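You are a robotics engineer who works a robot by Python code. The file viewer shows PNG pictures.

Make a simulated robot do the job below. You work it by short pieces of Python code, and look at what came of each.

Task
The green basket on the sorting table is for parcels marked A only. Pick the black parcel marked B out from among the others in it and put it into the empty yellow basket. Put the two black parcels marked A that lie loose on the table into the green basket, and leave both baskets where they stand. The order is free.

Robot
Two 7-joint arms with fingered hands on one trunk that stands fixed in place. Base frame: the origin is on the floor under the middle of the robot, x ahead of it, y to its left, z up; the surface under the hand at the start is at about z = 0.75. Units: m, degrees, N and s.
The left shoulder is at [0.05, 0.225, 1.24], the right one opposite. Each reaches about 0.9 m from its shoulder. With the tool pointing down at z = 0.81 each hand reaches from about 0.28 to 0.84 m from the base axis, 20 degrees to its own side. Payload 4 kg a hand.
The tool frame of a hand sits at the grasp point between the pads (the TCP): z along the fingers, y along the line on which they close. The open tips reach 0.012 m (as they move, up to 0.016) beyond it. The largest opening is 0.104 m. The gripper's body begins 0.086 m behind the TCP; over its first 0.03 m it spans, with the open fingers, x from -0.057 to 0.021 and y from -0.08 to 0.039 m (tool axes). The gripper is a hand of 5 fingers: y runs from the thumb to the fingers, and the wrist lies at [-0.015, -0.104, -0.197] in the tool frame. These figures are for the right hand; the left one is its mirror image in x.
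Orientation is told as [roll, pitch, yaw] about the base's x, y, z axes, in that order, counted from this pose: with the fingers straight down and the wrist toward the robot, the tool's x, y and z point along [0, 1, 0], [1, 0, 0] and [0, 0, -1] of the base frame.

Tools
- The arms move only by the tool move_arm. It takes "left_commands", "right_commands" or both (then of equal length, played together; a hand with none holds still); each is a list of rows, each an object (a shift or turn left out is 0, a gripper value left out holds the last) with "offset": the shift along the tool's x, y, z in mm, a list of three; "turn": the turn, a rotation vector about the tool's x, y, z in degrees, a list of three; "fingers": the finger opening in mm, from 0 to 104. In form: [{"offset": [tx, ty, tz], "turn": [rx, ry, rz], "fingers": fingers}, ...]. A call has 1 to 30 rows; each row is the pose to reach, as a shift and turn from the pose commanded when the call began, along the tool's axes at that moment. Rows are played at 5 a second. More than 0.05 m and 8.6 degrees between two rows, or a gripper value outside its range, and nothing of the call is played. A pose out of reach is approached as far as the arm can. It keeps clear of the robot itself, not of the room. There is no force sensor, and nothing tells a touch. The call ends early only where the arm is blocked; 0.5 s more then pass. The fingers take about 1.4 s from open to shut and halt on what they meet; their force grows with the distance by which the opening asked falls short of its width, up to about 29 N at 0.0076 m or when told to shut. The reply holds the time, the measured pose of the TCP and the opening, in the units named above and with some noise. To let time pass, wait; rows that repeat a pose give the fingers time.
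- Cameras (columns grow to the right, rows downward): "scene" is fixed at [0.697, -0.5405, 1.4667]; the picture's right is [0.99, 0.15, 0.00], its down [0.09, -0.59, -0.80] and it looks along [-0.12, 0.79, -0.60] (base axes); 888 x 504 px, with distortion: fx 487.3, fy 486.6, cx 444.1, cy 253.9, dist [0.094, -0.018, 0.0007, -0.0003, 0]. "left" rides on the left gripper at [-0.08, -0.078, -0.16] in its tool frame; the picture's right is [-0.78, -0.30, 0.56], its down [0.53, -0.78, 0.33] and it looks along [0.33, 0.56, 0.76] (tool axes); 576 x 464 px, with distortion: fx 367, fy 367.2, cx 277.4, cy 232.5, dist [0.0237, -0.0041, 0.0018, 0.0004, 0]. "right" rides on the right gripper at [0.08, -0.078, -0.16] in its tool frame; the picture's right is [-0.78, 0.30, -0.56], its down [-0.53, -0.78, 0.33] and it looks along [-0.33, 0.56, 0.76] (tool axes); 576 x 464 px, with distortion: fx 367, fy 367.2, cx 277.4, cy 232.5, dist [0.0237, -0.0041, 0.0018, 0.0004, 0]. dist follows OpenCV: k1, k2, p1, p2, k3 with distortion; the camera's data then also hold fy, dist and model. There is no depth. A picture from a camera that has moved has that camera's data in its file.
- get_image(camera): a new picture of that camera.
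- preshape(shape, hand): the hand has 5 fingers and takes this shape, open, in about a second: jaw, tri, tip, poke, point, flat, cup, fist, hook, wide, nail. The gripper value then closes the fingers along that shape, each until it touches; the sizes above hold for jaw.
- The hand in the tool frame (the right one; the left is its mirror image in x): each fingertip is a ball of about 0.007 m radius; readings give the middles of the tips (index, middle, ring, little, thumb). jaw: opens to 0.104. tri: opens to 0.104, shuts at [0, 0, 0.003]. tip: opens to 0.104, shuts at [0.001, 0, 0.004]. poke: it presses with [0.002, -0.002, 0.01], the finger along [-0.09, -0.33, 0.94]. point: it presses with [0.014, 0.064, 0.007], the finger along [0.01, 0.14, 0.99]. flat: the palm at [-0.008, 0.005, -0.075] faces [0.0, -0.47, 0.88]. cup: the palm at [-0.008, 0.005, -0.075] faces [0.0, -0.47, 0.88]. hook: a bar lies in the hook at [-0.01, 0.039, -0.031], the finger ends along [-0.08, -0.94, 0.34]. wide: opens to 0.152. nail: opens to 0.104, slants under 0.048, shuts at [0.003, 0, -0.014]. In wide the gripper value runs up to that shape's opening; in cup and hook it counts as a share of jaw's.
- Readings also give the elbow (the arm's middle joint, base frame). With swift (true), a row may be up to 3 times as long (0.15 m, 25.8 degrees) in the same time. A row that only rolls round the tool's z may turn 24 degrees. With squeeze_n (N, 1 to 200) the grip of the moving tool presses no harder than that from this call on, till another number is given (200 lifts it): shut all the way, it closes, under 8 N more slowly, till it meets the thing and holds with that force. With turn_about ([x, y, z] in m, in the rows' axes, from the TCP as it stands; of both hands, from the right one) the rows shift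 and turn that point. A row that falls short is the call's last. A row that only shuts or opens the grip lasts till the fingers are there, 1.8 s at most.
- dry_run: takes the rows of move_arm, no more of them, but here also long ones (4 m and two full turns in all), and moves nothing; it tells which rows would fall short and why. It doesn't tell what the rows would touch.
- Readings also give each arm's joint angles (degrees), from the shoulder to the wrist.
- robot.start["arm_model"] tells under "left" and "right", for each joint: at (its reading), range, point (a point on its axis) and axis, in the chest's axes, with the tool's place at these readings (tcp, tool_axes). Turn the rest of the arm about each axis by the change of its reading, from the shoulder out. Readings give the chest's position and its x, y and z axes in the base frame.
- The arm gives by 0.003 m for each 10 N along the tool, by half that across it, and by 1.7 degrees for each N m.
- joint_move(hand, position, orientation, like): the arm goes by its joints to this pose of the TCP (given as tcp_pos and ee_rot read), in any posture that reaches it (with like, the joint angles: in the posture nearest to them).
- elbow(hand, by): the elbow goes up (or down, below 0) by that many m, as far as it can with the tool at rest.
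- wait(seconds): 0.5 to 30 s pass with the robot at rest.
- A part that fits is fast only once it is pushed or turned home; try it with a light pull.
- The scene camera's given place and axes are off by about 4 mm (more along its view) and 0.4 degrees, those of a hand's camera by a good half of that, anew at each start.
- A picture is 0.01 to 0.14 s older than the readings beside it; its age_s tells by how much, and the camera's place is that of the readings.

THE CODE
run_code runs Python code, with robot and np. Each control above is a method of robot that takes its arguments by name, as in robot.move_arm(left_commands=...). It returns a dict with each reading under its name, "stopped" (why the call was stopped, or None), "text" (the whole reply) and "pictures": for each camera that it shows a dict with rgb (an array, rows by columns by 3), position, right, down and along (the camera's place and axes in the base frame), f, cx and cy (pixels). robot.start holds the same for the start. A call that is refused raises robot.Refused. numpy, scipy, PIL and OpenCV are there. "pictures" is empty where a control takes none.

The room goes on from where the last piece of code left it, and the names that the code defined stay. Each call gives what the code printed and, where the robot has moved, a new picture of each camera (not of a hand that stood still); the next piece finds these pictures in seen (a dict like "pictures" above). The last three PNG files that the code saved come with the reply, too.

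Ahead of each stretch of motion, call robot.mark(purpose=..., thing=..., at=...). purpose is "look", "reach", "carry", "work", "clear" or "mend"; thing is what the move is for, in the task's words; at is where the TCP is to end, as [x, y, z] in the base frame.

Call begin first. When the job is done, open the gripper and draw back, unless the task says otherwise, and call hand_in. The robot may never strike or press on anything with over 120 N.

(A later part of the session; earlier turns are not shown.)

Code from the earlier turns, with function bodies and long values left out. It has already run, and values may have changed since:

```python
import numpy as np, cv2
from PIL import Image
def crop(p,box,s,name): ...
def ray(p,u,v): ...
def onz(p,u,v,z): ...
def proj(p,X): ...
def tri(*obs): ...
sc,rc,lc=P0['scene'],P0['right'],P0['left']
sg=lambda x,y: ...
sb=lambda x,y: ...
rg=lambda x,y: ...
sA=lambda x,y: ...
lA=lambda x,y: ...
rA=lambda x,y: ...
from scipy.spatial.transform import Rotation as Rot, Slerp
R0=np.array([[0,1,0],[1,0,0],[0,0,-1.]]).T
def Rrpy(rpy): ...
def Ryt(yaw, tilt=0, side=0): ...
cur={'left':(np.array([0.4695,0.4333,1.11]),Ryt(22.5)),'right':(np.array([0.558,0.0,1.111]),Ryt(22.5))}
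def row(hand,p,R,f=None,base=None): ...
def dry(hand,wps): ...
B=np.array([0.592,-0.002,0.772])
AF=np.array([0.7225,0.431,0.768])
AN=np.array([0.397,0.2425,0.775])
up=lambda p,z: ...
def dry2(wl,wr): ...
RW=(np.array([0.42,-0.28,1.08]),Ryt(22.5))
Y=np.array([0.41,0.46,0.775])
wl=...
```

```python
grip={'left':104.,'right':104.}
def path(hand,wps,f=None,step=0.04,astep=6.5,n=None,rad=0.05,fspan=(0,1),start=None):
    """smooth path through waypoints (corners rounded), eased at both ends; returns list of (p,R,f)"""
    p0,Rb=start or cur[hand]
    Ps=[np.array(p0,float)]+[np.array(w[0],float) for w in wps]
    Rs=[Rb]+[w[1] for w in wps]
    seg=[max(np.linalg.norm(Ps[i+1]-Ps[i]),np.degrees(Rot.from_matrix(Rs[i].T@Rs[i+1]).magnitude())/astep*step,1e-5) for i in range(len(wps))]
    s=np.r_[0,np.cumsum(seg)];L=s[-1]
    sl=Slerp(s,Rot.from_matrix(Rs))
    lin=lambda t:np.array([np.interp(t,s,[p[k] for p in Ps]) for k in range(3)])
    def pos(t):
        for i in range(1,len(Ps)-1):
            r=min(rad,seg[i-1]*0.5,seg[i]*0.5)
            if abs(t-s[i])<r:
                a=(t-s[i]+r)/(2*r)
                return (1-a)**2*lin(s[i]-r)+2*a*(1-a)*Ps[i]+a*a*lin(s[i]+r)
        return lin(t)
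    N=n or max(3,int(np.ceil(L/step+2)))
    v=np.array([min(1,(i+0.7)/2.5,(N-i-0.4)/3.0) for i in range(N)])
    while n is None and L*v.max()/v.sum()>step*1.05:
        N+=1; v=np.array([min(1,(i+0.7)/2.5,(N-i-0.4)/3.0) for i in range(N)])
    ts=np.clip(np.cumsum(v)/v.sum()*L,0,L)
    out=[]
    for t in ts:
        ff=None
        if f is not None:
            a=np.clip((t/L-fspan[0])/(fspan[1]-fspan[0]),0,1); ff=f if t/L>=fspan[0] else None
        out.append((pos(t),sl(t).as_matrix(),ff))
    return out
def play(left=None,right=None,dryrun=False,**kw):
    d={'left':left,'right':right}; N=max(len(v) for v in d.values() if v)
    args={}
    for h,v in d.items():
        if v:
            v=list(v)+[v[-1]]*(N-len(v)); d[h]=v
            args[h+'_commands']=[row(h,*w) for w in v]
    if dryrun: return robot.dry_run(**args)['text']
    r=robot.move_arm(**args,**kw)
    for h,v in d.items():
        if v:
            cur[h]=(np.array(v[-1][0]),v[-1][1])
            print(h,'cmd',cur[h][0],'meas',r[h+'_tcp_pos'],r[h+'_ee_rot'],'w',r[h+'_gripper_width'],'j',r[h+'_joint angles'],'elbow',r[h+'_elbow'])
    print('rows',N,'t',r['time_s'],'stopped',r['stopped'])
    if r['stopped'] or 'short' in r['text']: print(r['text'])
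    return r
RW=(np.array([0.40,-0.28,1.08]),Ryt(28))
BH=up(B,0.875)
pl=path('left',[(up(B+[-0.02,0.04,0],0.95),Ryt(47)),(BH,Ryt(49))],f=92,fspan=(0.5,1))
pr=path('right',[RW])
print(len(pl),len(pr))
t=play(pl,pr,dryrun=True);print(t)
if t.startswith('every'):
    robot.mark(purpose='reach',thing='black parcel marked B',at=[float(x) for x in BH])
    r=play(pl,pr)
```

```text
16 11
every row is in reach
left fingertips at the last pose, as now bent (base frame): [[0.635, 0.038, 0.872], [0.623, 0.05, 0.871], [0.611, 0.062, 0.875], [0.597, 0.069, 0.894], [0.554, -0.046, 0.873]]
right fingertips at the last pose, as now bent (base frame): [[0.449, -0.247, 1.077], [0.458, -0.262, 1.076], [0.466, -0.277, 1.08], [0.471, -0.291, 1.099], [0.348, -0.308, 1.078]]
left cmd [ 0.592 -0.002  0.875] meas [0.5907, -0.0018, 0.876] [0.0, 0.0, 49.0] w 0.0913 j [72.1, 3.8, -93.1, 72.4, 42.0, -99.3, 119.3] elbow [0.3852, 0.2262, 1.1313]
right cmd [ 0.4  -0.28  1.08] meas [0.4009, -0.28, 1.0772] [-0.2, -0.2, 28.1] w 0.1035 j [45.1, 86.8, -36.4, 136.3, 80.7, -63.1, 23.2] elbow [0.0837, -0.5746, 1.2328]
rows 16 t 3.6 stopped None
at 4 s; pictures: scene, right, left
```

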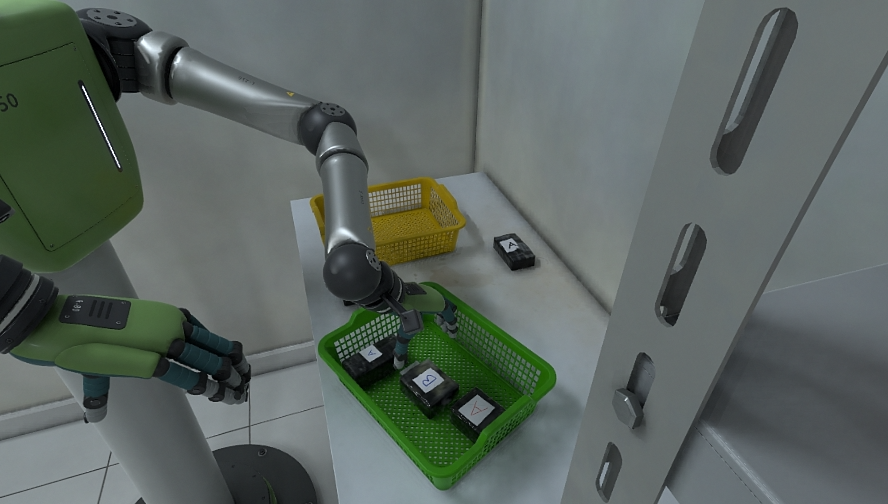

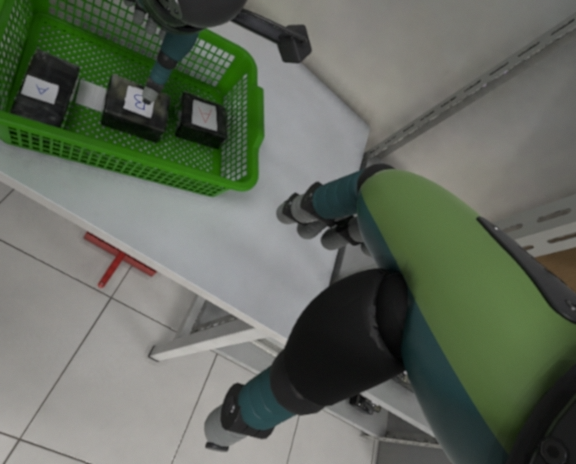

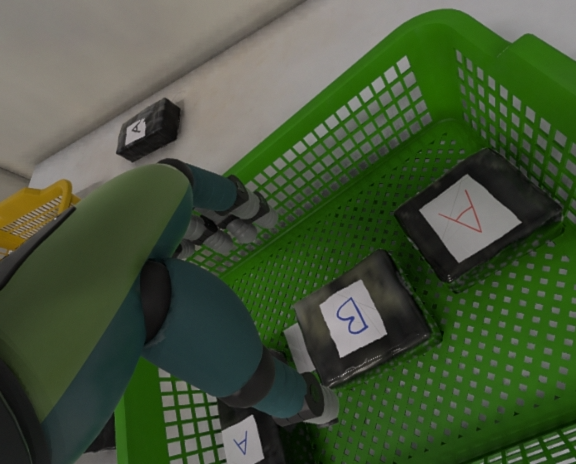

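```python
P1=dict(seen); l1=P1['left']; r1=P1['right']
crop(l1,(270,130,576,420),4,'l1.png')
crop(r1,(0,0,290,210),4,'r1.png')
print('label')
for a,b,c in [((652,588),(534,549),(320,305)),((721,651),(657,546),(362,279)),((629,716),(650,686),(388,333)),((562,649),(523,693),(341,358))]:
    print(tri(sg(*a),rg(*b),(l1,*c)),tri(rg(*b),(l1,*c)),onz(l1,*c,0.793))
print('top',[onz(l1,*c,0.79) for c in [(292,305),(384,249),(433,335),(326,387)]])
```

```text
label
(array([0.5914, 0.0246, 0.791 ]), [0.0055, 0.0024, 0.0033]) (array([0.5943, 0.026 , 0.7894]), [0.0004, 0.0004]) [0.5947 0.0242 0.793 ]
(array([0.62  , 0.0003, 0.7928]), [0.0059, 0.0027, 0.0034]) (array([0.6233, 0.0019, 0.7905]), [0.0003, 0.0003]) [0.6233 0.0009 0.793 ]
(array([ 0.5927, -0.0303,  0.7916]), [0.0049, 0.0011, 0.0038]) (array([ 0.5951, -0.0293,  0.7913]), [0.0013, 0.0013]) [ 0.5962 -0.0292  0.793 ]
(array([ 0.5645, -0.0058,  0.7899]), [0.0046, 0.0011, 0.0035]) (array([ 0.5667, -0.0049,  0.7896]), [0.0012, 0.0012]) [ 0.5682 -0.0057  0.793 ]
top [array([0.5857, 0.0489, 0.79  ]), array([ 0.649 , -0.0049,  0.79  ]), array([ 0.6062, -0.0538,  0.79  ]), array([ 0.5459, -0.0018,  0.79  ])]
at 4 s; pictures: l1.png, r1.png
```

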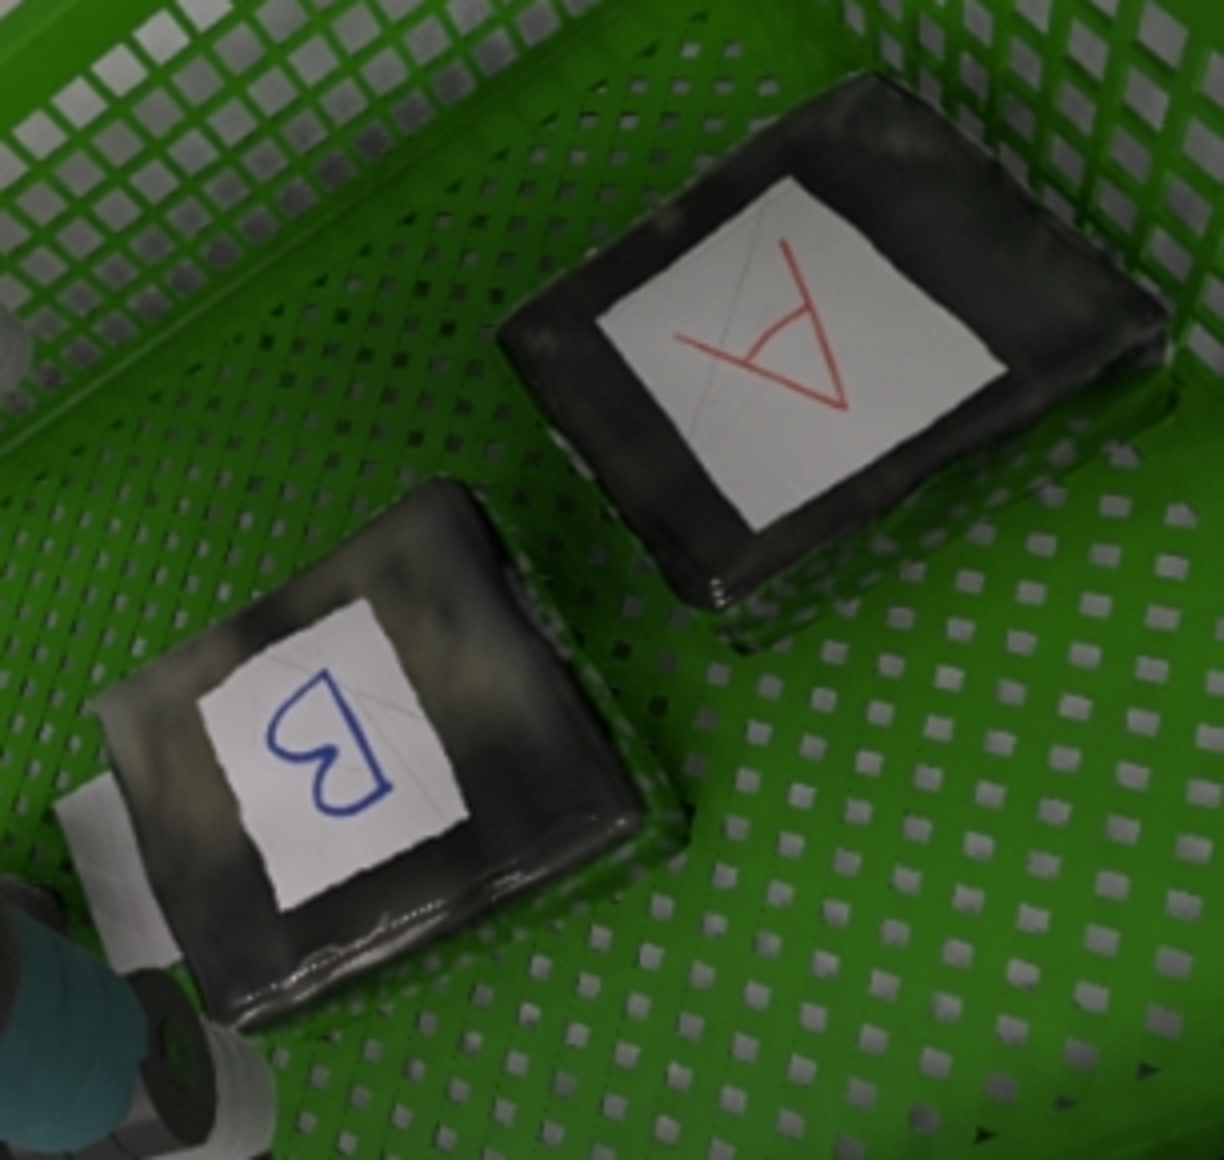

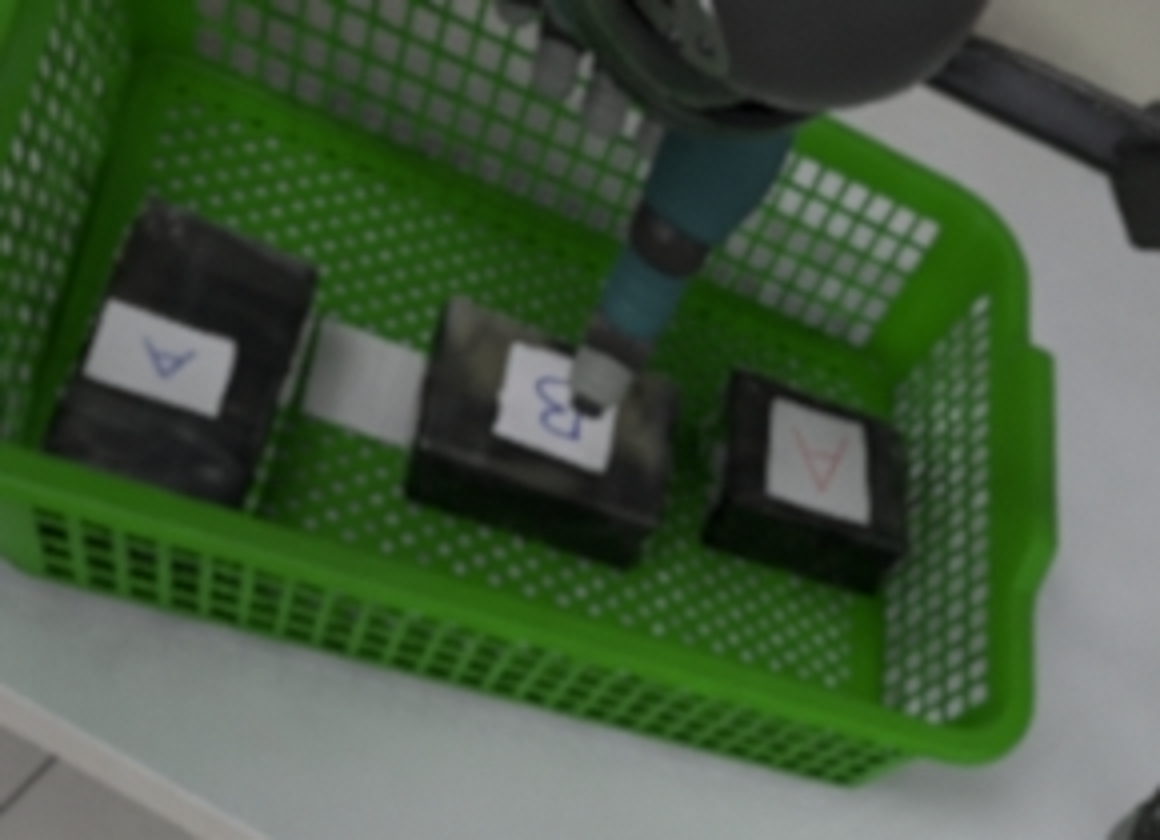

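```python
GB=np.array([0.600,-0.0055,0.772])
robot.mark(purpose='reach',thing='black parcel marked B',at=[float(x) for x in GB])
pl=path('left',[(up(GB,0.83),Ryt(49)),(GB,Ryt(49))],step=0.03)
r=play(pl)
r=play([(GB,Ryt(49),0)],squeeze_n=15)
print(r['left_fingertips'])
```

```text
left cmd [ 0.6    -0.0055  0.772 ] meas [0.5996, -0.0064, 0.7724] [0.0, 0.1, 48.8] w 0.0913 j [63.8, -2.0, -97.0, 55.9, 36.7, -87.1, 118.4] elbow [0.3617, 0.1917, 1.0823]
rows 6 t 5.2 stopped None
left cmd [ 0.6    -0.0055  0.772 ] meas [0.5997, -0.0062, 0.7726] [0.0, 0.0, 48.8] w 0.0668 j [63.8, -2.0, -97.0, 56.0, 36.7, -87.2, 118.5] elbow [0.363, 0.1932, 1.0849]
rows 1 t 6.9 stopped None
[[-0.0061, 0.0408, 0.0044], [0.0112, 0.0409, 0.004], [0.0272, 0.0403, -0.0001], [0.0429, 0.0427, -0.0115], [-0.0008, -0.0413, 0.0029]]
at 7 s; pictures: scene, left
```

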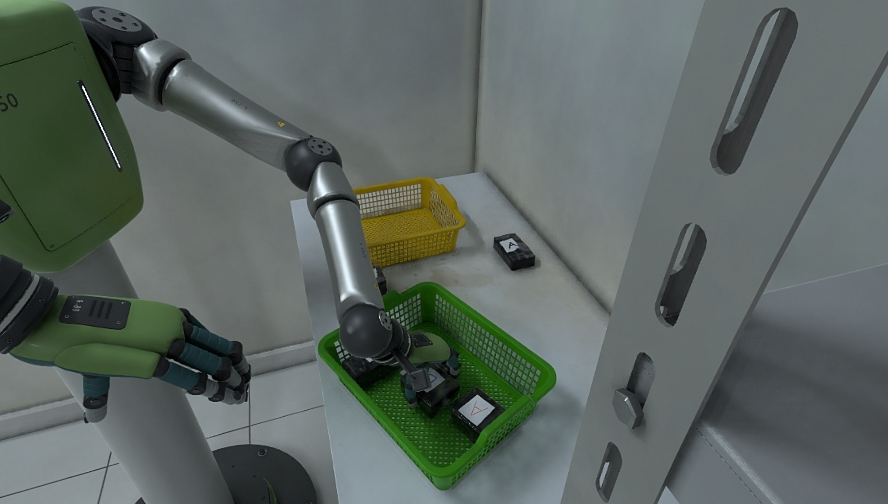

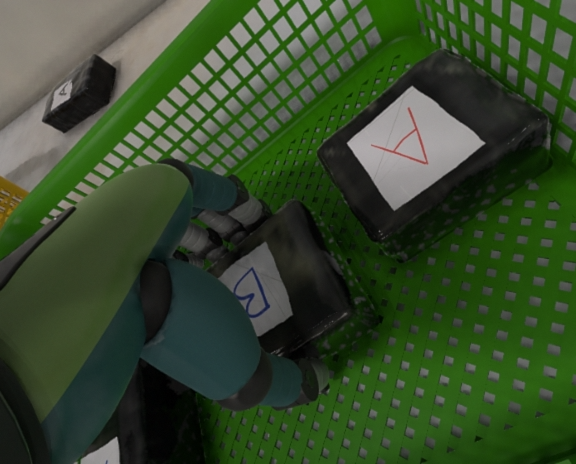

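```python
crop(sc,(160,320,340,420),6,'skirt.png')
for q in [(185,392),(250,376),(316,361)]: print(onz(sc,*q,0.0))
for q in [(482,5),(476,165)]:
    o,d=ray(sc,*q); print(np.degrees(np.arctan2(d[1],d[0])),onz(sc,*q,0.75))
```

```text
[-0.3887  0.4512  0.    ]
[-0.197   0.5469  0.    ]
[0.0172 0.6478 0.    ]
94.66181131450898 [0.369  3.4823 0.75  ]
94.52087915910707 [0.5827 0.905  0.75  ]
at 7 s; pictures: skirt.png
```

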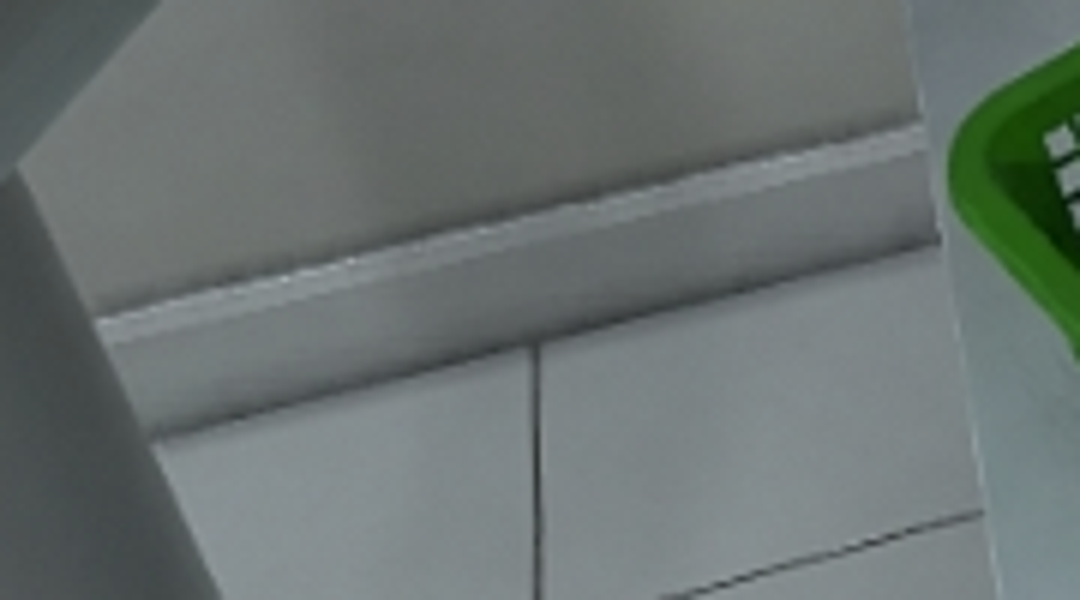

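```python
Y=np.array([0.43,0.465,0.773])
pl=path('left',[(up(GB,0.935),Ryt(49)),(up(Y,0.935),Ryt(29)),(up(Y,0.86),Ryt(29))],rad=0.055)
t=play(pl,dryrun=True);print(t,len(pl))
if t.startswith('every'):
    robot.mark(purpose='carry',thing='black parcel marked B',at=[float(x) for x in Y])
    r=play(pl)
```

```text
every row is in reach
left fingertips at the last pose, as now bent (base frame): [[0.469, 0.48, 0.856], [0.461, 0.495, 0.856], [0.452, 0.509, 0.86], [0.447, 0.524, 0.872], [0.395, 0.444, 0.857]] 21
left cmd [0.43  0.465 0.86 ] meas [0.4301, 0.4643, 0.8604] [0.1, 0.0, 29.1] w 0.0668 j [63.6, 86.8, -96.7, 116.6, 29.1, -51.9, 88.1] elbow [0.0826, 0.5718, 1.2177]
rows 21 t 11.5 stopped None
at 12 s; pictures: scene, left
```

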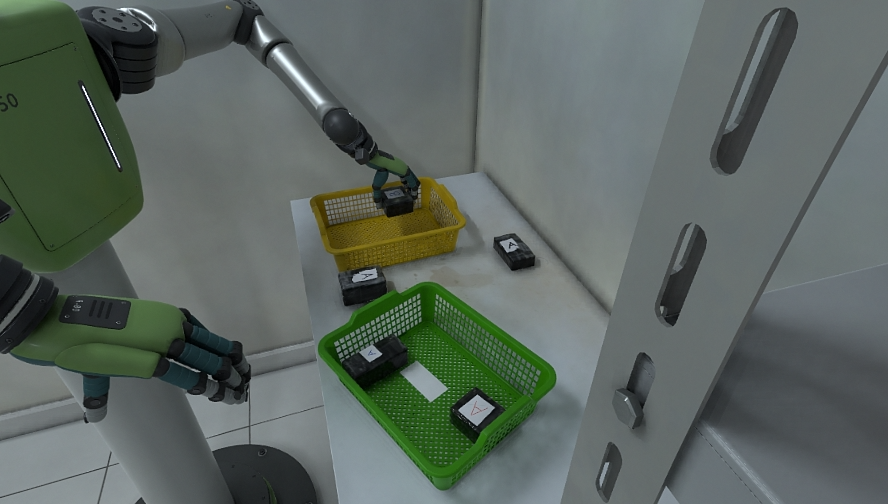

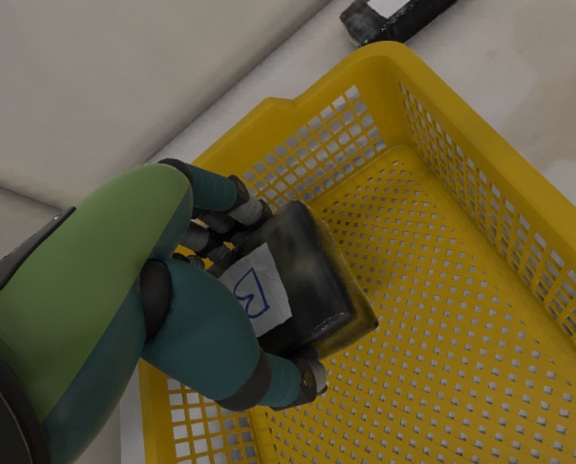

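```python
P2=dict(seen)
Y=np.array([0.43,0.465,0.772])
pl=path('left',[(Y,Ryt(29))],step=0.028)
r=play(pl)
robot.mark(purpose='clear',thing='black parcel marked B',at=[float(x) for x in Y])
r=play([(Y,Ryt(29),88)])
```

```text
left cmd [0.43  0.465 0.772] meas [0.4306, 0.4656, 0.7716] [0.0, 0.0, 29.1] w 0.0667 j [59.1, 78.1, -104.7, 106.2, 16.5, -45.7, 101.8] elbow [0.1273, 0.5624, 1.1889]
rows 6 t 13.0 stopped None
left cmd [0.43  0.465 0.772] meas [0.4308, 0.4662, 0.7713] [0.1, 0.0, 29.1] w 0.0886 j [59.0, 78.0, -104.7, 106.2, 16.4, -45.8, 102.0] elbow [0.1274, 0.5625, 1.1899]
rows 1 t 14.2 stopped None
at 14 s; pictures: scene, left
```

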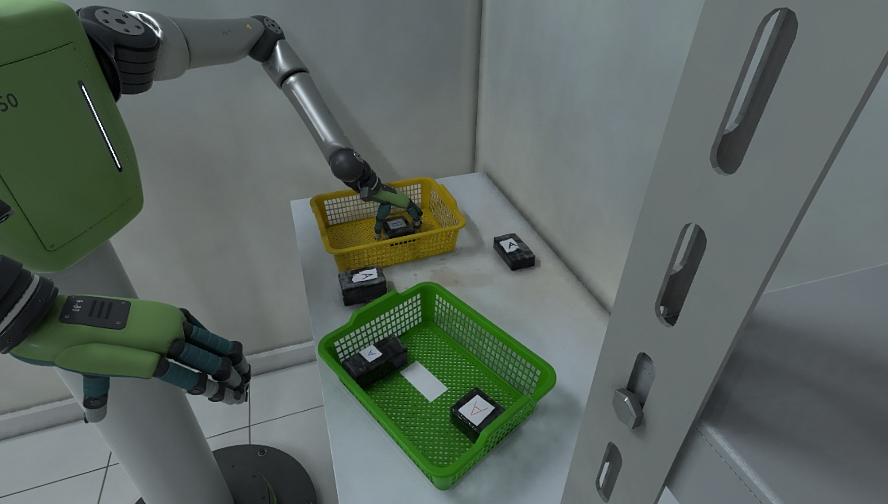

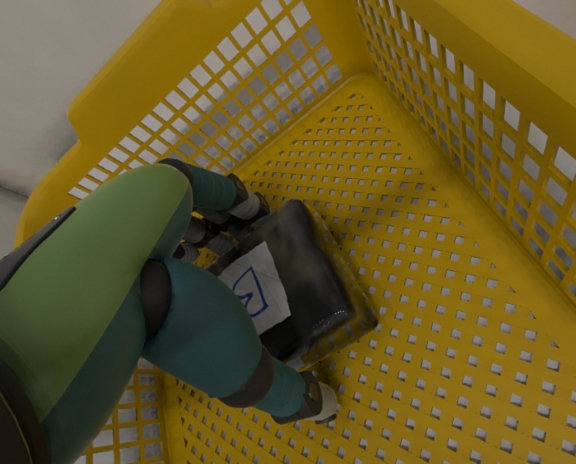

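```python
from scipy.optimize import least_squares
l1g=lambda x,y:(l1,270+x/4-0.5,130+y/4-0.5)
r1g=lambda x,y:(r1,x/4-0.5,y/4-0.5)
tracks=[
 [sg(652,588),rg(534,549),l1g(198,701),r1g(514,343)],
 [sg(721,651),rg(657,546),l1g(366,597)],
 [sg(629,716),rg(650,686),l1g(469,815),r1g(604,472)],
 [sg(562,649),rg(523,693),l1g(283,912),r1g(494,432)],
 [sg(888,722),rg(820,480),l1g(596,320),r1g(774,398)],
 [sg(976,787),rg(921,471),l1g(790,175),r1g(866,422)],
 [sg(887,880),rg(937,603),l1g(1008,369),r1g(869,523)],
 [sg(792,800),rg(826,617),l1g(757,532),r1g(767,495)],
 [sg(362,473),rg(70,753),r1g(112,298)],
 [sg(412,520),rg(223,741),r1g(236,339)],
 [sg(349,562),rg(214,859),r1g(217,417)],
 [sg(297,512),rg(53,883),r1g(83,375)],
 [sA(275,308),lA(437,580)],[sA(443,253),lA(313,467)],[sA(383,462),lA(668,420),rA(165,348)],[sA(425,312),lA(405,462),rA(18,118)],
 [sA(448,712),lA(857,378),rA(362,588)],
]
def camname(p): return 'scene' if p is sc else ('right' if (p is rc or p is r1) else 'left')
def adj(p,x):
    R=np.array([p['right'],p['down'],p['along']]).T
    q=dict(p); Rn=R@Rot.from_rotvec(x[:3]).as_matrix()
    q['position']=p['position']+R@x[3:]; q['right'],q['down'],q['along']=Rn.T
    return q
X0=np.array([tri(*t)[0] for t in tracks])
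idx={'scene':0,'right':6,'left':12}
def res(x):
    X=x[18:].reshape(-1,3); out=[]
    for t,Xi in zip(tracks,X):
        for p,u,v in t:
            i=idx[camname(p)]; out+=list((proj(adj(p,x[i:i+6]),Xi)[0]-[u,v])/0.7)
    s=np.r_[[np.radians(0.3)]*3,0.003,0.003,0.006]
    return np.r_[out,x[:6]/s,x[6:12]/(s*0.55),x[12:18]/(s*0.55)]
sol=least_squares(res,np.r_[np.zeros(18),X0.ravel()])
print(np.sqrt(np.mean(sol.fun**2)));CAL={k:sol.x[i:i+6] for k,i in idx.items()};print(CAL);print(sol.x[18:].reshape(-1,3))
cal=lambda p,name:adj(p,CAL[name])
def ortho(p,z,x0,x1,y0,y1,s=2000):
    xs=np.arange(x1,x0,-1/s);ys=np.arange(y1,y0,-1/s)
    G=np.stack([*np.meshgrid(xs,ys,indexing='ij'),np.full((len(xs),len(ys)),z)],-1)
    uv=proj(p,G.reshape(-1,3)).reshape(len(xs),len(ys),2).astype(np.float32)
    im=cv2.remap(p['rgb'],uv[...,0],uv[...,1],cv2.INTER_CUBIC).copy()
    for x in np.arange(np.ceil(x0*20)/20,x1,0.05):
        i=int((x1-x)*s);cv2.line(im,(0,i),(im.shape[1],i),(255,80,80),1);cv2.putText(im,'%.2f'%x,(2,i-2),0,0.45,(255,255,0),1)
    for y in np.arange(np.ceil(y0*20)/20,y1,0.05):
        j=int((y1-y)*s);cv2.line(im,(j,0),(j,im.shape[0]),(255,80,80),1);cv2.putText(im,'%.2f'%y,(j+2,12),0,0.45,(255,255,0),1)
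    return im
scn=cal(seen['scene'],'scene'); scc=cal(sc,'scene'); rcc=cal(rc,'right'); r1c=cal(r1,'right'); lcc=cal(lc,'left')
f=lambda o,c:(c,)+o[1:]
print('handle corners',tri(f(sg(1150,730),scc),f(rg(1130,395),rcc),f(r1g(1053,352),r1c)))
Image.fromarray(ortho(scn,0.845,0.2,0.85,-0.22,0.5,1600)).save('o_rim.png')
Image.fromarray(ortho(scn,0.793,0.2,0.85,-0.22,0.5,1600)).save('o_top.png')
Image.fromarray(ortho(rcc,0.752,0.38,0.85,-0.22,0.24,2000)).save('o_floor.png')
```

```text
0.430649680349907
{'scene': array([ 0.0036,  0.0027, -0.0042,  0.0028, -0.0007, -0.0019]), 'right': array([-0.0009, -0.    , -0.0013, -0.0001,  0.0001,  0.0022]), 'left': array([-0.0021, -0.0022, -0.0025, -0.0007,  0.0011, -0.0014])}
[[ 0.5926  0.0247  0.7938]
 [ 0.6213  0.0011  0.7948]
 [ 0.5938 -0.0294  0.7946]
 [ 0.566  -0.0055  0.7934]
 [ 0.68   -0.0186  0.7932]
 [ 0.7102 -0.0407  0.7962]
 [ 0.6847 -0.0784  0.7946]
 [ 0.6516 -0.0541  0.7928]
 [ 0.4784  0.0577  0.7993]
 [ 0.5029  0.037   0.8014]
 [ 0.4854  0.015   0.7997]
 [ 0.4596  0.0354  0.7991]
 [ 0.6894  0.4441  0.7851]
 [ 0.7178  0.4633  0.787 ]
 [ 0.7092  0.4028  0.785 ]
 [ 0.715   0.4474  0.7845]
 [ 0.7253  0.3751  0.7543]]
handle corners (array([ 0.7591, -0.0609,  0.8592]), [0.0011, 0.0003, 0.0012])
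at 14 s; pictures: o_rim.png, o_top.png, o_floor.png
```

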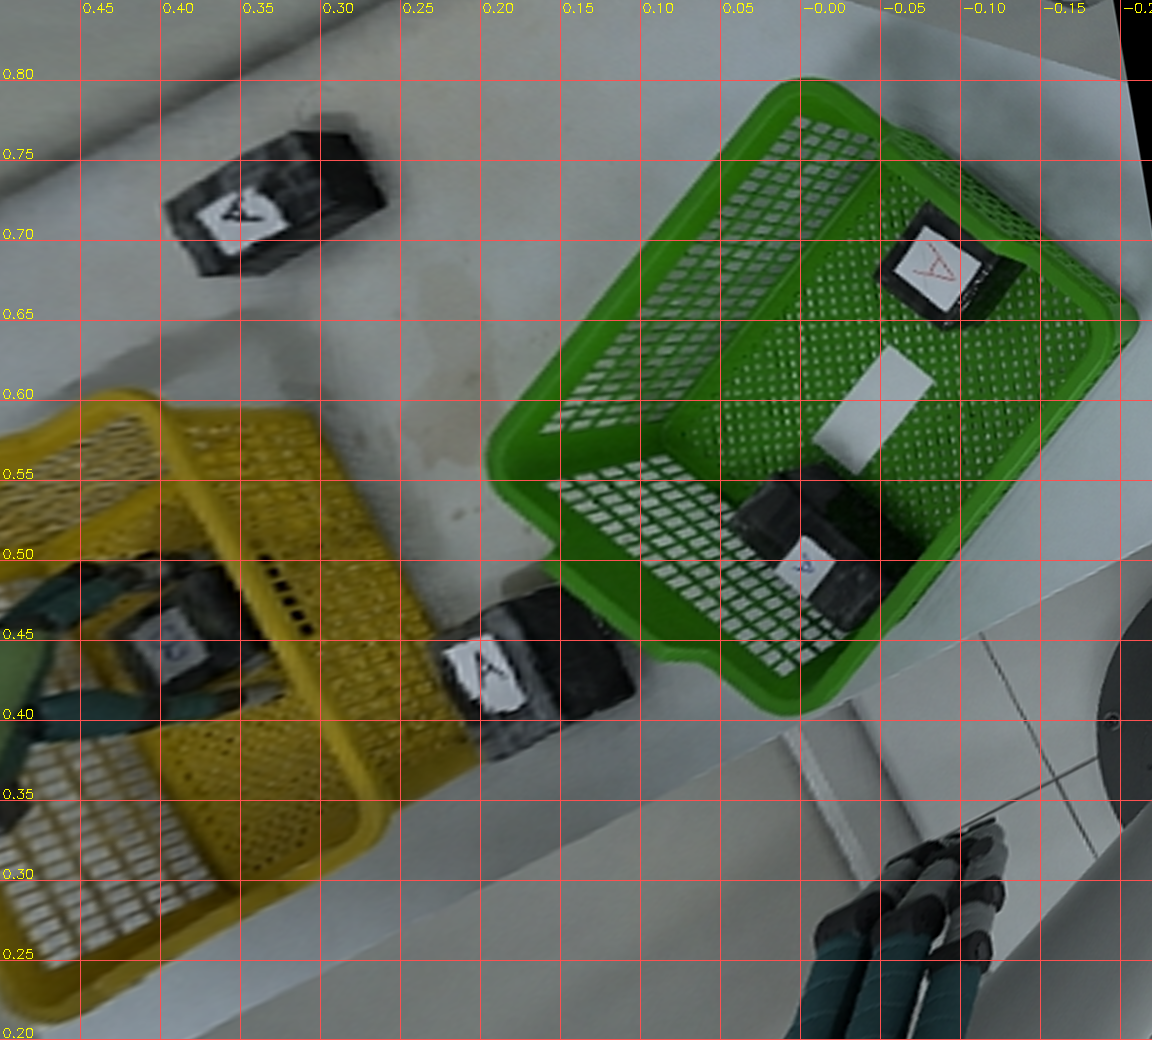

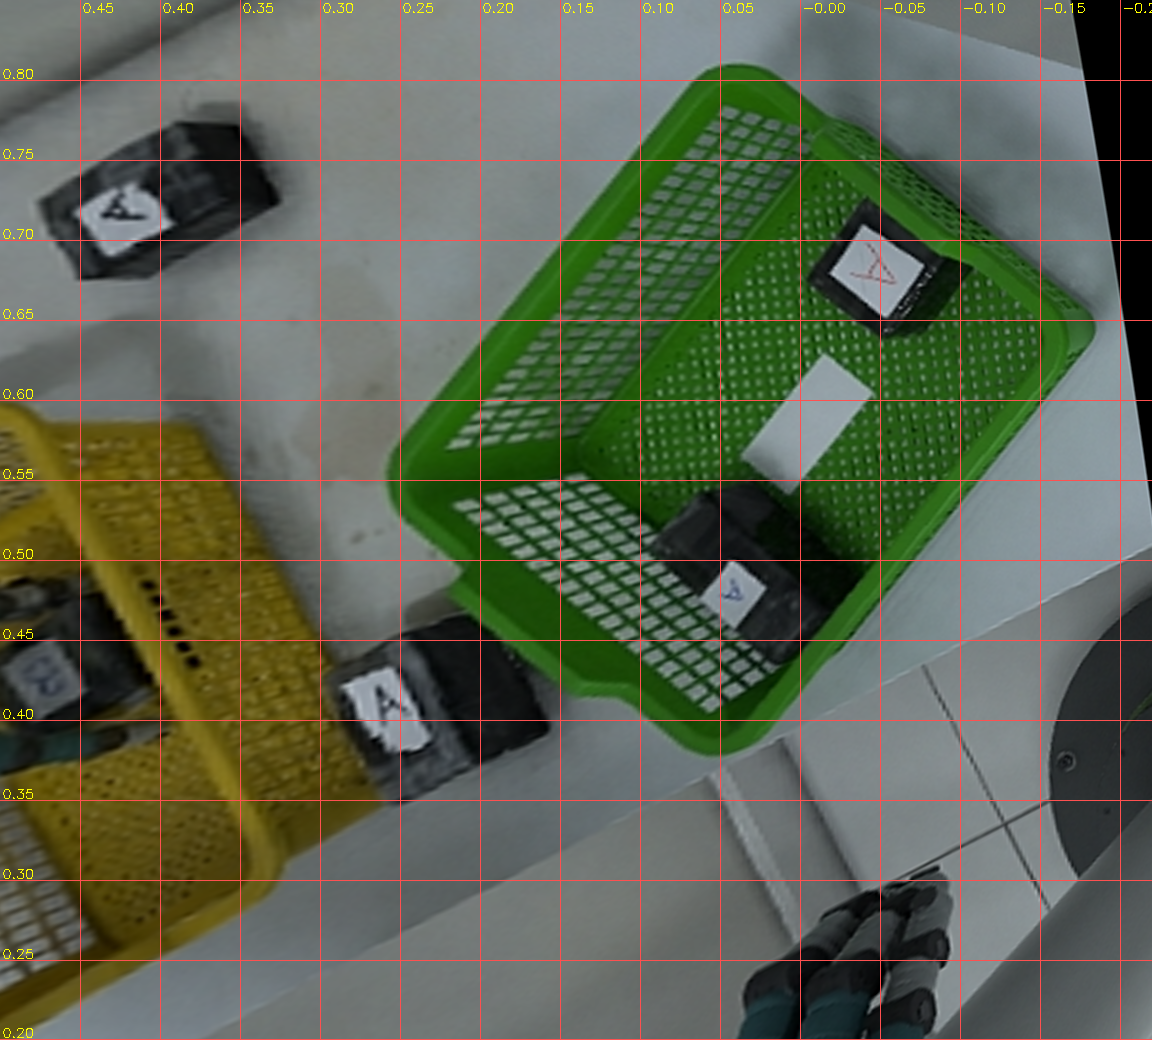

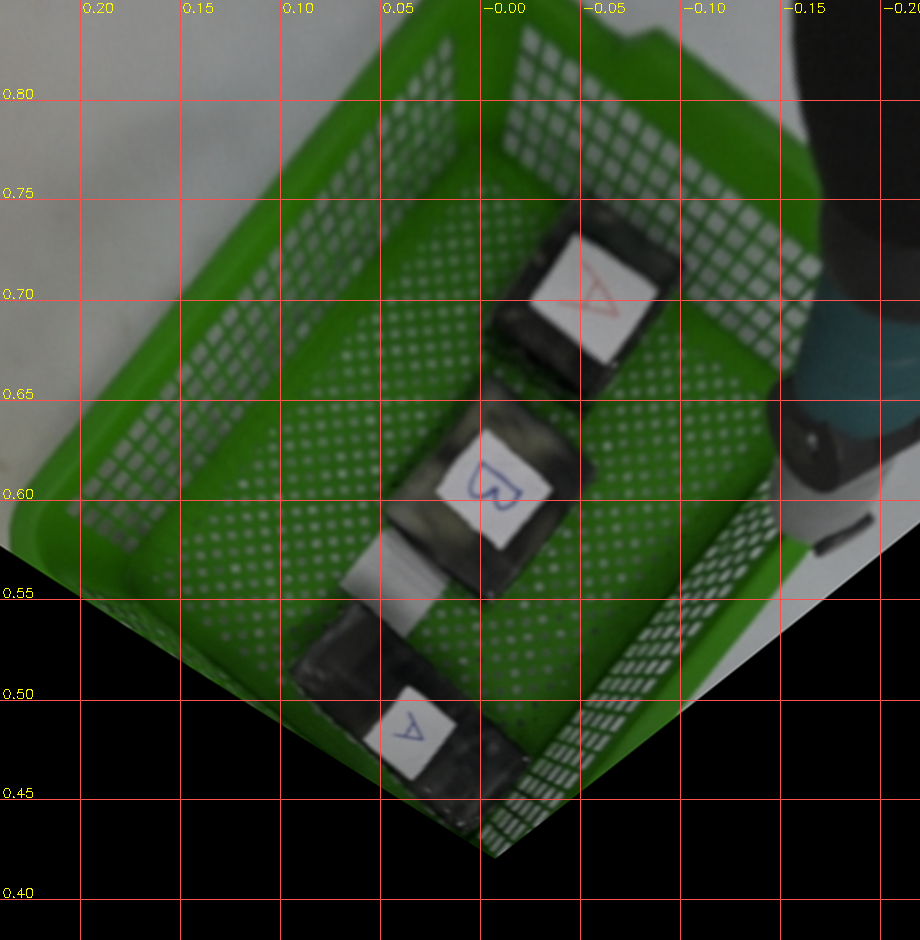

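```python
GC=np.array([0.602,0.006]);a=np.radians(-39.5);U=np.array([np.cos(a),np.sin(a)]);V=np.array([-np.sin(a),np.cos(a)])
uv=lambda p:np.array([(np.array(p[:2])-GC)@U,(np.array(p[:2])-GC)@V]).round(3)
G=lambda u,v,z:np.r_[GC+u*U+v*V,z]
l1c=cal(l1,'left')
print('blue',[uv(onz(*f(rg(*q),rcc),0.797)) for q in [(105,566),(303,570),(243,1015),(15,1040)]])
print('red',[uv(onz(*f(l1g(*q),l1c),0.79)) for q in [(495,330),(872,70),(1172,315),(705,610)]])
print('sticker',[uv(onz(scn,*q,0.753)) for q in [(401,372),(416,361),(448,388),(432,402)]])
print('rim inner far',[uv(onz(*f(sg(*q),scc),0.845)) for q in [(700,200),(1220,600)]],'near',[uv(onz(*f(sg(*q),scc),0.845)) for q in [(140,520),(650,1085)]])
print('floor far',[uv(onz(*f(rg(*q),rcc),0.753)) for q in [(130,262),(890,305)]],'near',[uv(onz(*f(rg(*q),rcc),0.753)) for q in [(300,990),(850,890)]])
sA2=lambda x,y:(scc,325+x/14-0.5,250+y/14-0.5)
print('near A bottom',onz(*sA2(275,785),0.751))
for z in (0.795,0.80): print(z,[onz(*sA2(*q),z) for q in [(185,330),(765,213),(853,430),(240,560)]])
print('yellow rim',[onz(*f(sb(*q),scc),0.845) for q in [(300,462),(700,368)]])
print('far A',[tri(f(a,scc),f(b,lcc))[0] for a,b in [(sA(200,240),lA(345,690)),(sA(488,183),lA(165,497)),(sA(770,498),lA(612,123)),(sA(465,585),lA(823,298))]])
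```

```text
blue [array([-0.127,  0.007]), array([-0.081,  0.004]), array([-0.085, -0.104]), array([-0.131, -0.101])]
red [array([0.061, 0.041]), array([0.134, 0.044]), array([ 0.138, -0.016]), array([ 0.064, -0.021])]
sticker [array([-0.073, -0.017]), array([-0.075,  0.02 ]), array([0.011, 0.024]), array([ 0.014, -0.017])]
rim inner far [array([-0.121,  0.12 ]), array([0.139, 0.115])] near [array([-0.123, -0.128]), array([ 0.142, -0.129])]
floor far [array([-0.129,  0.105]), array([0.126, 0.11 ])] near [array([-0.067, -0.104]), array([ 0.099, -0.102])]
near A bottom [0.3734 0.1997 0.751 ]
0.795 [array([0.3467, 0.2532, 0.795 ]), array([0.4283, 0.2963, 0.795 ]), array([0.4557, 0.2452, 0.795 ]), array([0.3726, 0.2014, 0.795 ])]
0.8 [array([0.3493, 0.2473, 0.8   ]), array([0.4303, 0.2901, 0.8   ]), array([0.4575, 0.2394, 0.8   ]), array([0.3751, 0.1958, 0.8   ])]
yellow rim [array([0.3742, 0.2681, 0.845 ]), array([0.5314, 0.3667, 0.845 ])]
far A [array([0.674 , 0.4633, 0.7841]), array([0.7243, 0.494 , 0.7815]), array([0.7747, 0.4043, 0.783 ]), array([0.7261, 0.3753, 0.7813])]
at 14 s; pictures: none, as the robot has not moved
```

```python
l2c=cal(P2['left'],'left')
def edge_pts(p,cols,rows,top=True):
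    hsv=cv2.cvtColor(p['rgb'],cv2.COLOR_RGB2HSV); m=(hsv[...,1]>130)&(hsv[...,0]>15)&(hsv[...,0]<35)
    out=[]
    for c in cols:
        rr=np.where(m[rows[0]:rows[1],c])[0]
        if len(rr): out.append((c,rows[0]+rr[0]-0.5))
    return out
e0=edge_pts(lcc,range(450,575,20),(230,464)); e2=edge_pts(l2c,range(425,575,20),(50,464))
l3c=cal(seen['left'],'left')
nY=np.array([-np.sin(np.radians(30)),np.cos(np.radians(30))]); tY=np.array([np.cos(np.radians(30)),np.sin(np.radians(30))])
ANc=np.array([0.401,0.249])
for z in (0.83,0.84,0.85):
    for nm,p,e in (('l0',lcc,e0),('l2',l2c,e2)):
        pts=np.array([onz(p,*q,z)[:2] for q in e]); k=np.polyfit((pts-ANc)@tY,(pts-ANc)@nY,1)
        print(z,nm,'t range',((pts-ANc)@tY).round(3)[[0,-1]],'n',((pts-ANc)@nY).round(3)[[0,-1]],'fit',k)
crop(scn,(310,225,470,310),8,'yr.png')
```

```text
0.83 l0 t range [0.212 0.058] n [0.044 0.044] fit [0.0023 0.0436]
0.83 l2 t range [0.234 0.118] n [0.042 0.041] fit [0.0006 0.0413]
0.84 l0 t range [0.208 0.058] n [0.044 0.044] fit [0.0023 0.0439]
0.84 l2 t range [0.224 0.115] n [0.044 0.044] fit [0.0006 0.0441]
0.85 l0 t range [0.205 0.058] n [0.045 0.044] fit [0.0023 0.0442]
0.85 l2 t range [0.215 0.111] n [0.047 0.047] fit [0.0006 0.0469]
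at 14 s; pictures: yr.png
```

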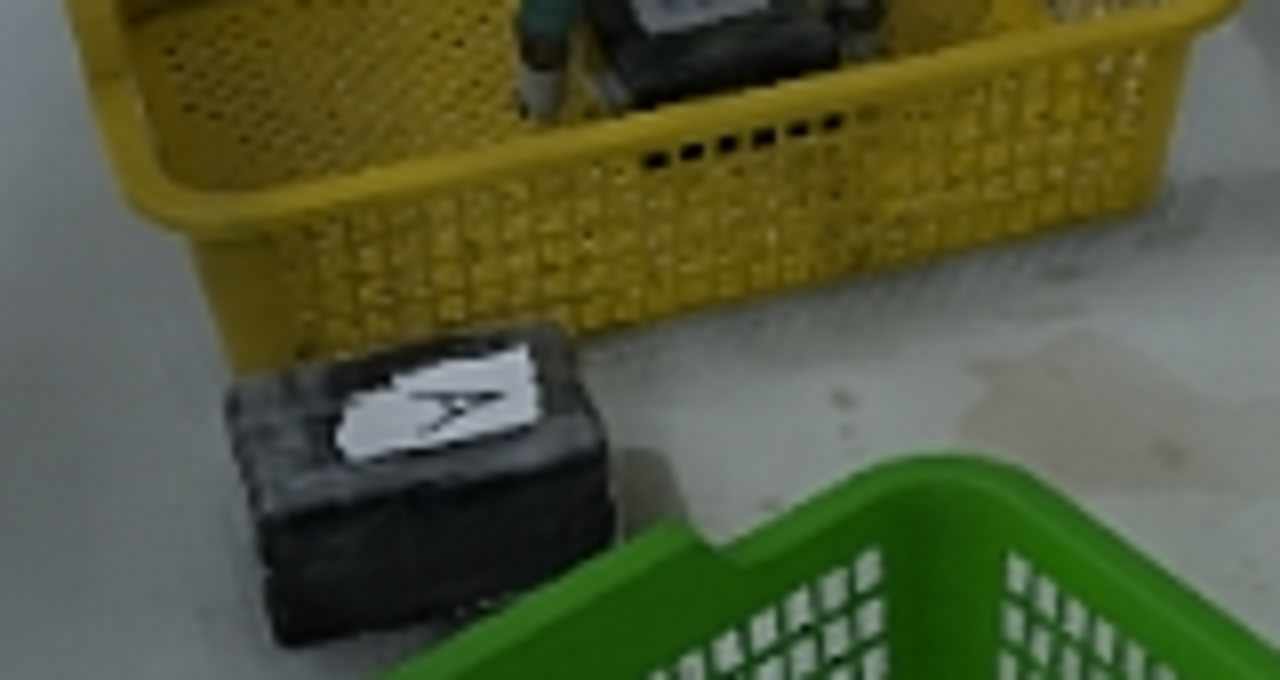

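```python
AF=np.array([0.7248,0.4342,0.768]); yawF=30.5
xt=lambda yaw:np.array([-np.sin(np.radians(yaw)),np.cos(np.radians(yaw)),0])
GF=AF-0.005*xt(yawF)
PF=G(-0.008,-0.042,0.771)
print(dry('left',[(up(Y,0.92),Ryt(29)),(up(GF,0.92),Ryt(yawF)),(GF,Ryt(yawF)),(up(GF,0.92),Ryt(yawF)),(up(PF,0.92),Ryt(50)),(PF,Ryt(50))]))
pl=path('left',[(up(Y,0.915),Ryt(29)),(up(GF,0.915),Ryt(yawF)),(up(GF,0.835),Ryt(yawF))],rad=0.05)
t=play(pl,dryrun=True);print(t,len(pl))
if t.startswith('every'):
    robot.mark(purpose='reach',thing='far loose black parcel marked A',at=[float(x) for x in GF])
    r=play(pl)
```

```text
every row is in reach
left fingertips at the last pose, as now bent (base frame): [[0.607, 0.014, 0.767], [0.594, 0.025, 0.767], [0.582, 0.035, 0.77], [0.569, 0.046, 0.787], [0.536, -0.061, 0.768]]
every row is in reach
left fingertips at the last pose, as now bent (base frame): [[0.775, 0.451, 0.831], [0.766, 0.465, 0.831], [0.758, 0.479, 0.834], [0.75, 0.493, 0.851], [0.683, 0.404, 0.832]] 16
left cmd [0.7273 0.4299 0.835 ] meas [0.7283, 0.4287, 0.8345] [0.1, -0.2, 30.6] w 0.0884 j [70.9, 37.9, -91.7, 47.6, 53.9, -45.4, 59.8] elbow [0.3245, 0.4258, 1.1475]
rows 16 t 17.9 stopped None
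at 18 s; pictures: scene, left
```

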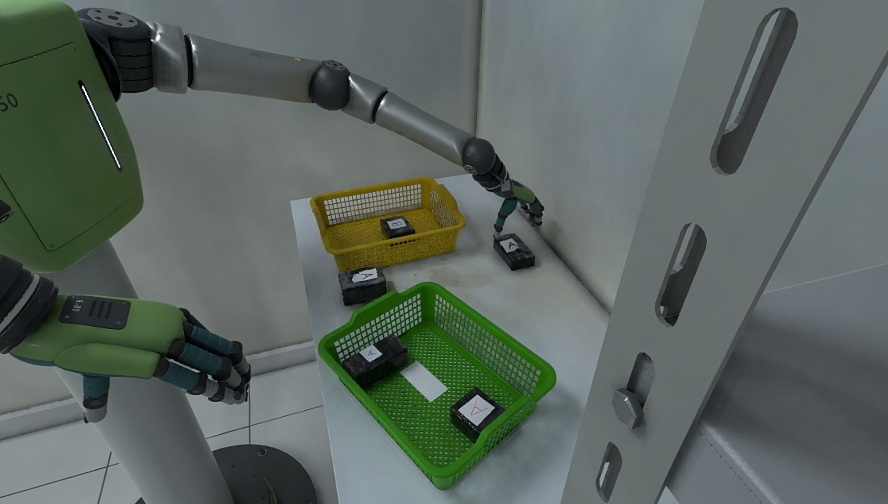

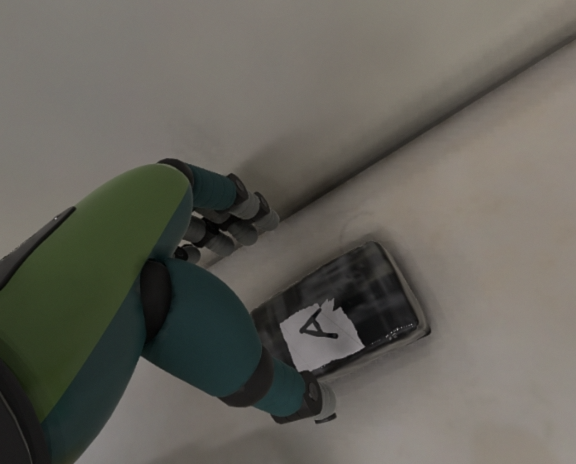

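```python
l4=cal(seen['left'],'left')
C=[onz(l4,*q,0.782) for q in [(249,312),(376,240),(421,328)]]
print(C, 'centre',(C[0]+C[2])/2)
print(tri((l4,312,316),f(lA(405,462),lcc)), tri((l4,364,346),f(lA(668,420),lcc)), tri((l4,431,332),f(lA(857,378),lcc)))
print('wall',[onz(l4,*q,0.751) for q in [(290,212),(430,128)]])
im=l4['rgb'].copy()
for q in proj(l4,[[0.674,0.4633,0.782],[0.7243,0.494,0.782],[0.7747,0.4043,0.782],[0.7261,0.3753,0.782]]): cv2.circle(im,tuple(int(round(x)) for x in q),2,(255,0,0),-1)
crop({'rgb':im},(220,180,460,440),4,'l4.png')
```

```text
[array([0.7247, 0.4944, 0.782 ]), array([0.7754, 0.4016, 0.782 ]), array([0.7236, 0.3734, 0.782 ])] centre [0.7242 0.4339 0.782 ]
(array([0.7277, 0.4524, 0.7631]), [0.0001, 0.0001]) (array([0.7102, 0.4032, 0.784 ]), [0.0008, 0.0008]) (array([0.725 , 0.3749, 0.7547]), [0.0002, 0.0002])
wall [array([0.8166, 0.4929, 0.751 ]), array([0.8719, 0.3783, 0.751 ])]
at 18 s; pictures: l4.png
```

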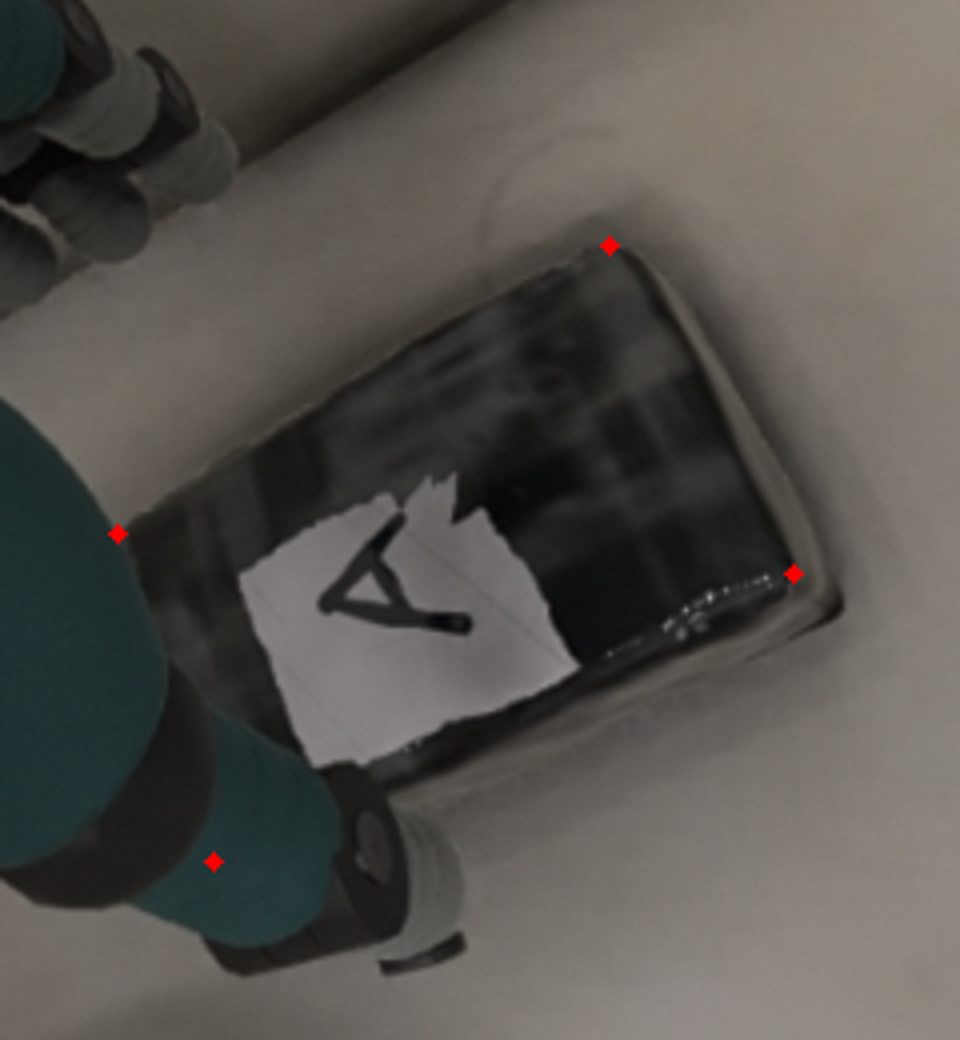

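```python
GF=np.array([0.7264,0.4302,0.769])
robot.mark(purpose='reach',thing='far loose black parcel marked A',at=[float(x) for x in GF])
r=play(path('left',[(GF,Ryt(30))],step=0.026))
r=play([(GF,Ryt(30),0)],squeeze_n=15)
print(r['left_fingertips'])
```

```text
left cmd [0.7264 0.4302 0.769 ] meas [0.7277, 0.4289, 0.7694] [0.1, -0.1, 30.1] w 0.0884 j [65.5, 31.2, -92.9, 34.5, 56.7, -36.9, 56.4] elbow [0.3306, 0.3884, 1.1113]
rows 5 t 19.3 stopped None
left cmd [0.7264 0.4302 0.769 ] meas [0.7276, 0.4288, 0.7693] [0.1, -0.1, 30.1] w 0.0641 j [65.5, 31.2, -92.9, 34.6, 56.7, -36.9, 56.4] elbow [0.3306, 0.3884, 1.1113]
rows 1 t 20.8 stopped None
[[-0.0067, 0.0357, 0.0042], [0.0105, 0.0346, 0.0037], [0.027, 0.0323, 0.0002], [0.0427, 0.0331, -0.0123], [0.0001, -0.0446, 0.0031]]
at 21 s; pictures: scene, left
```

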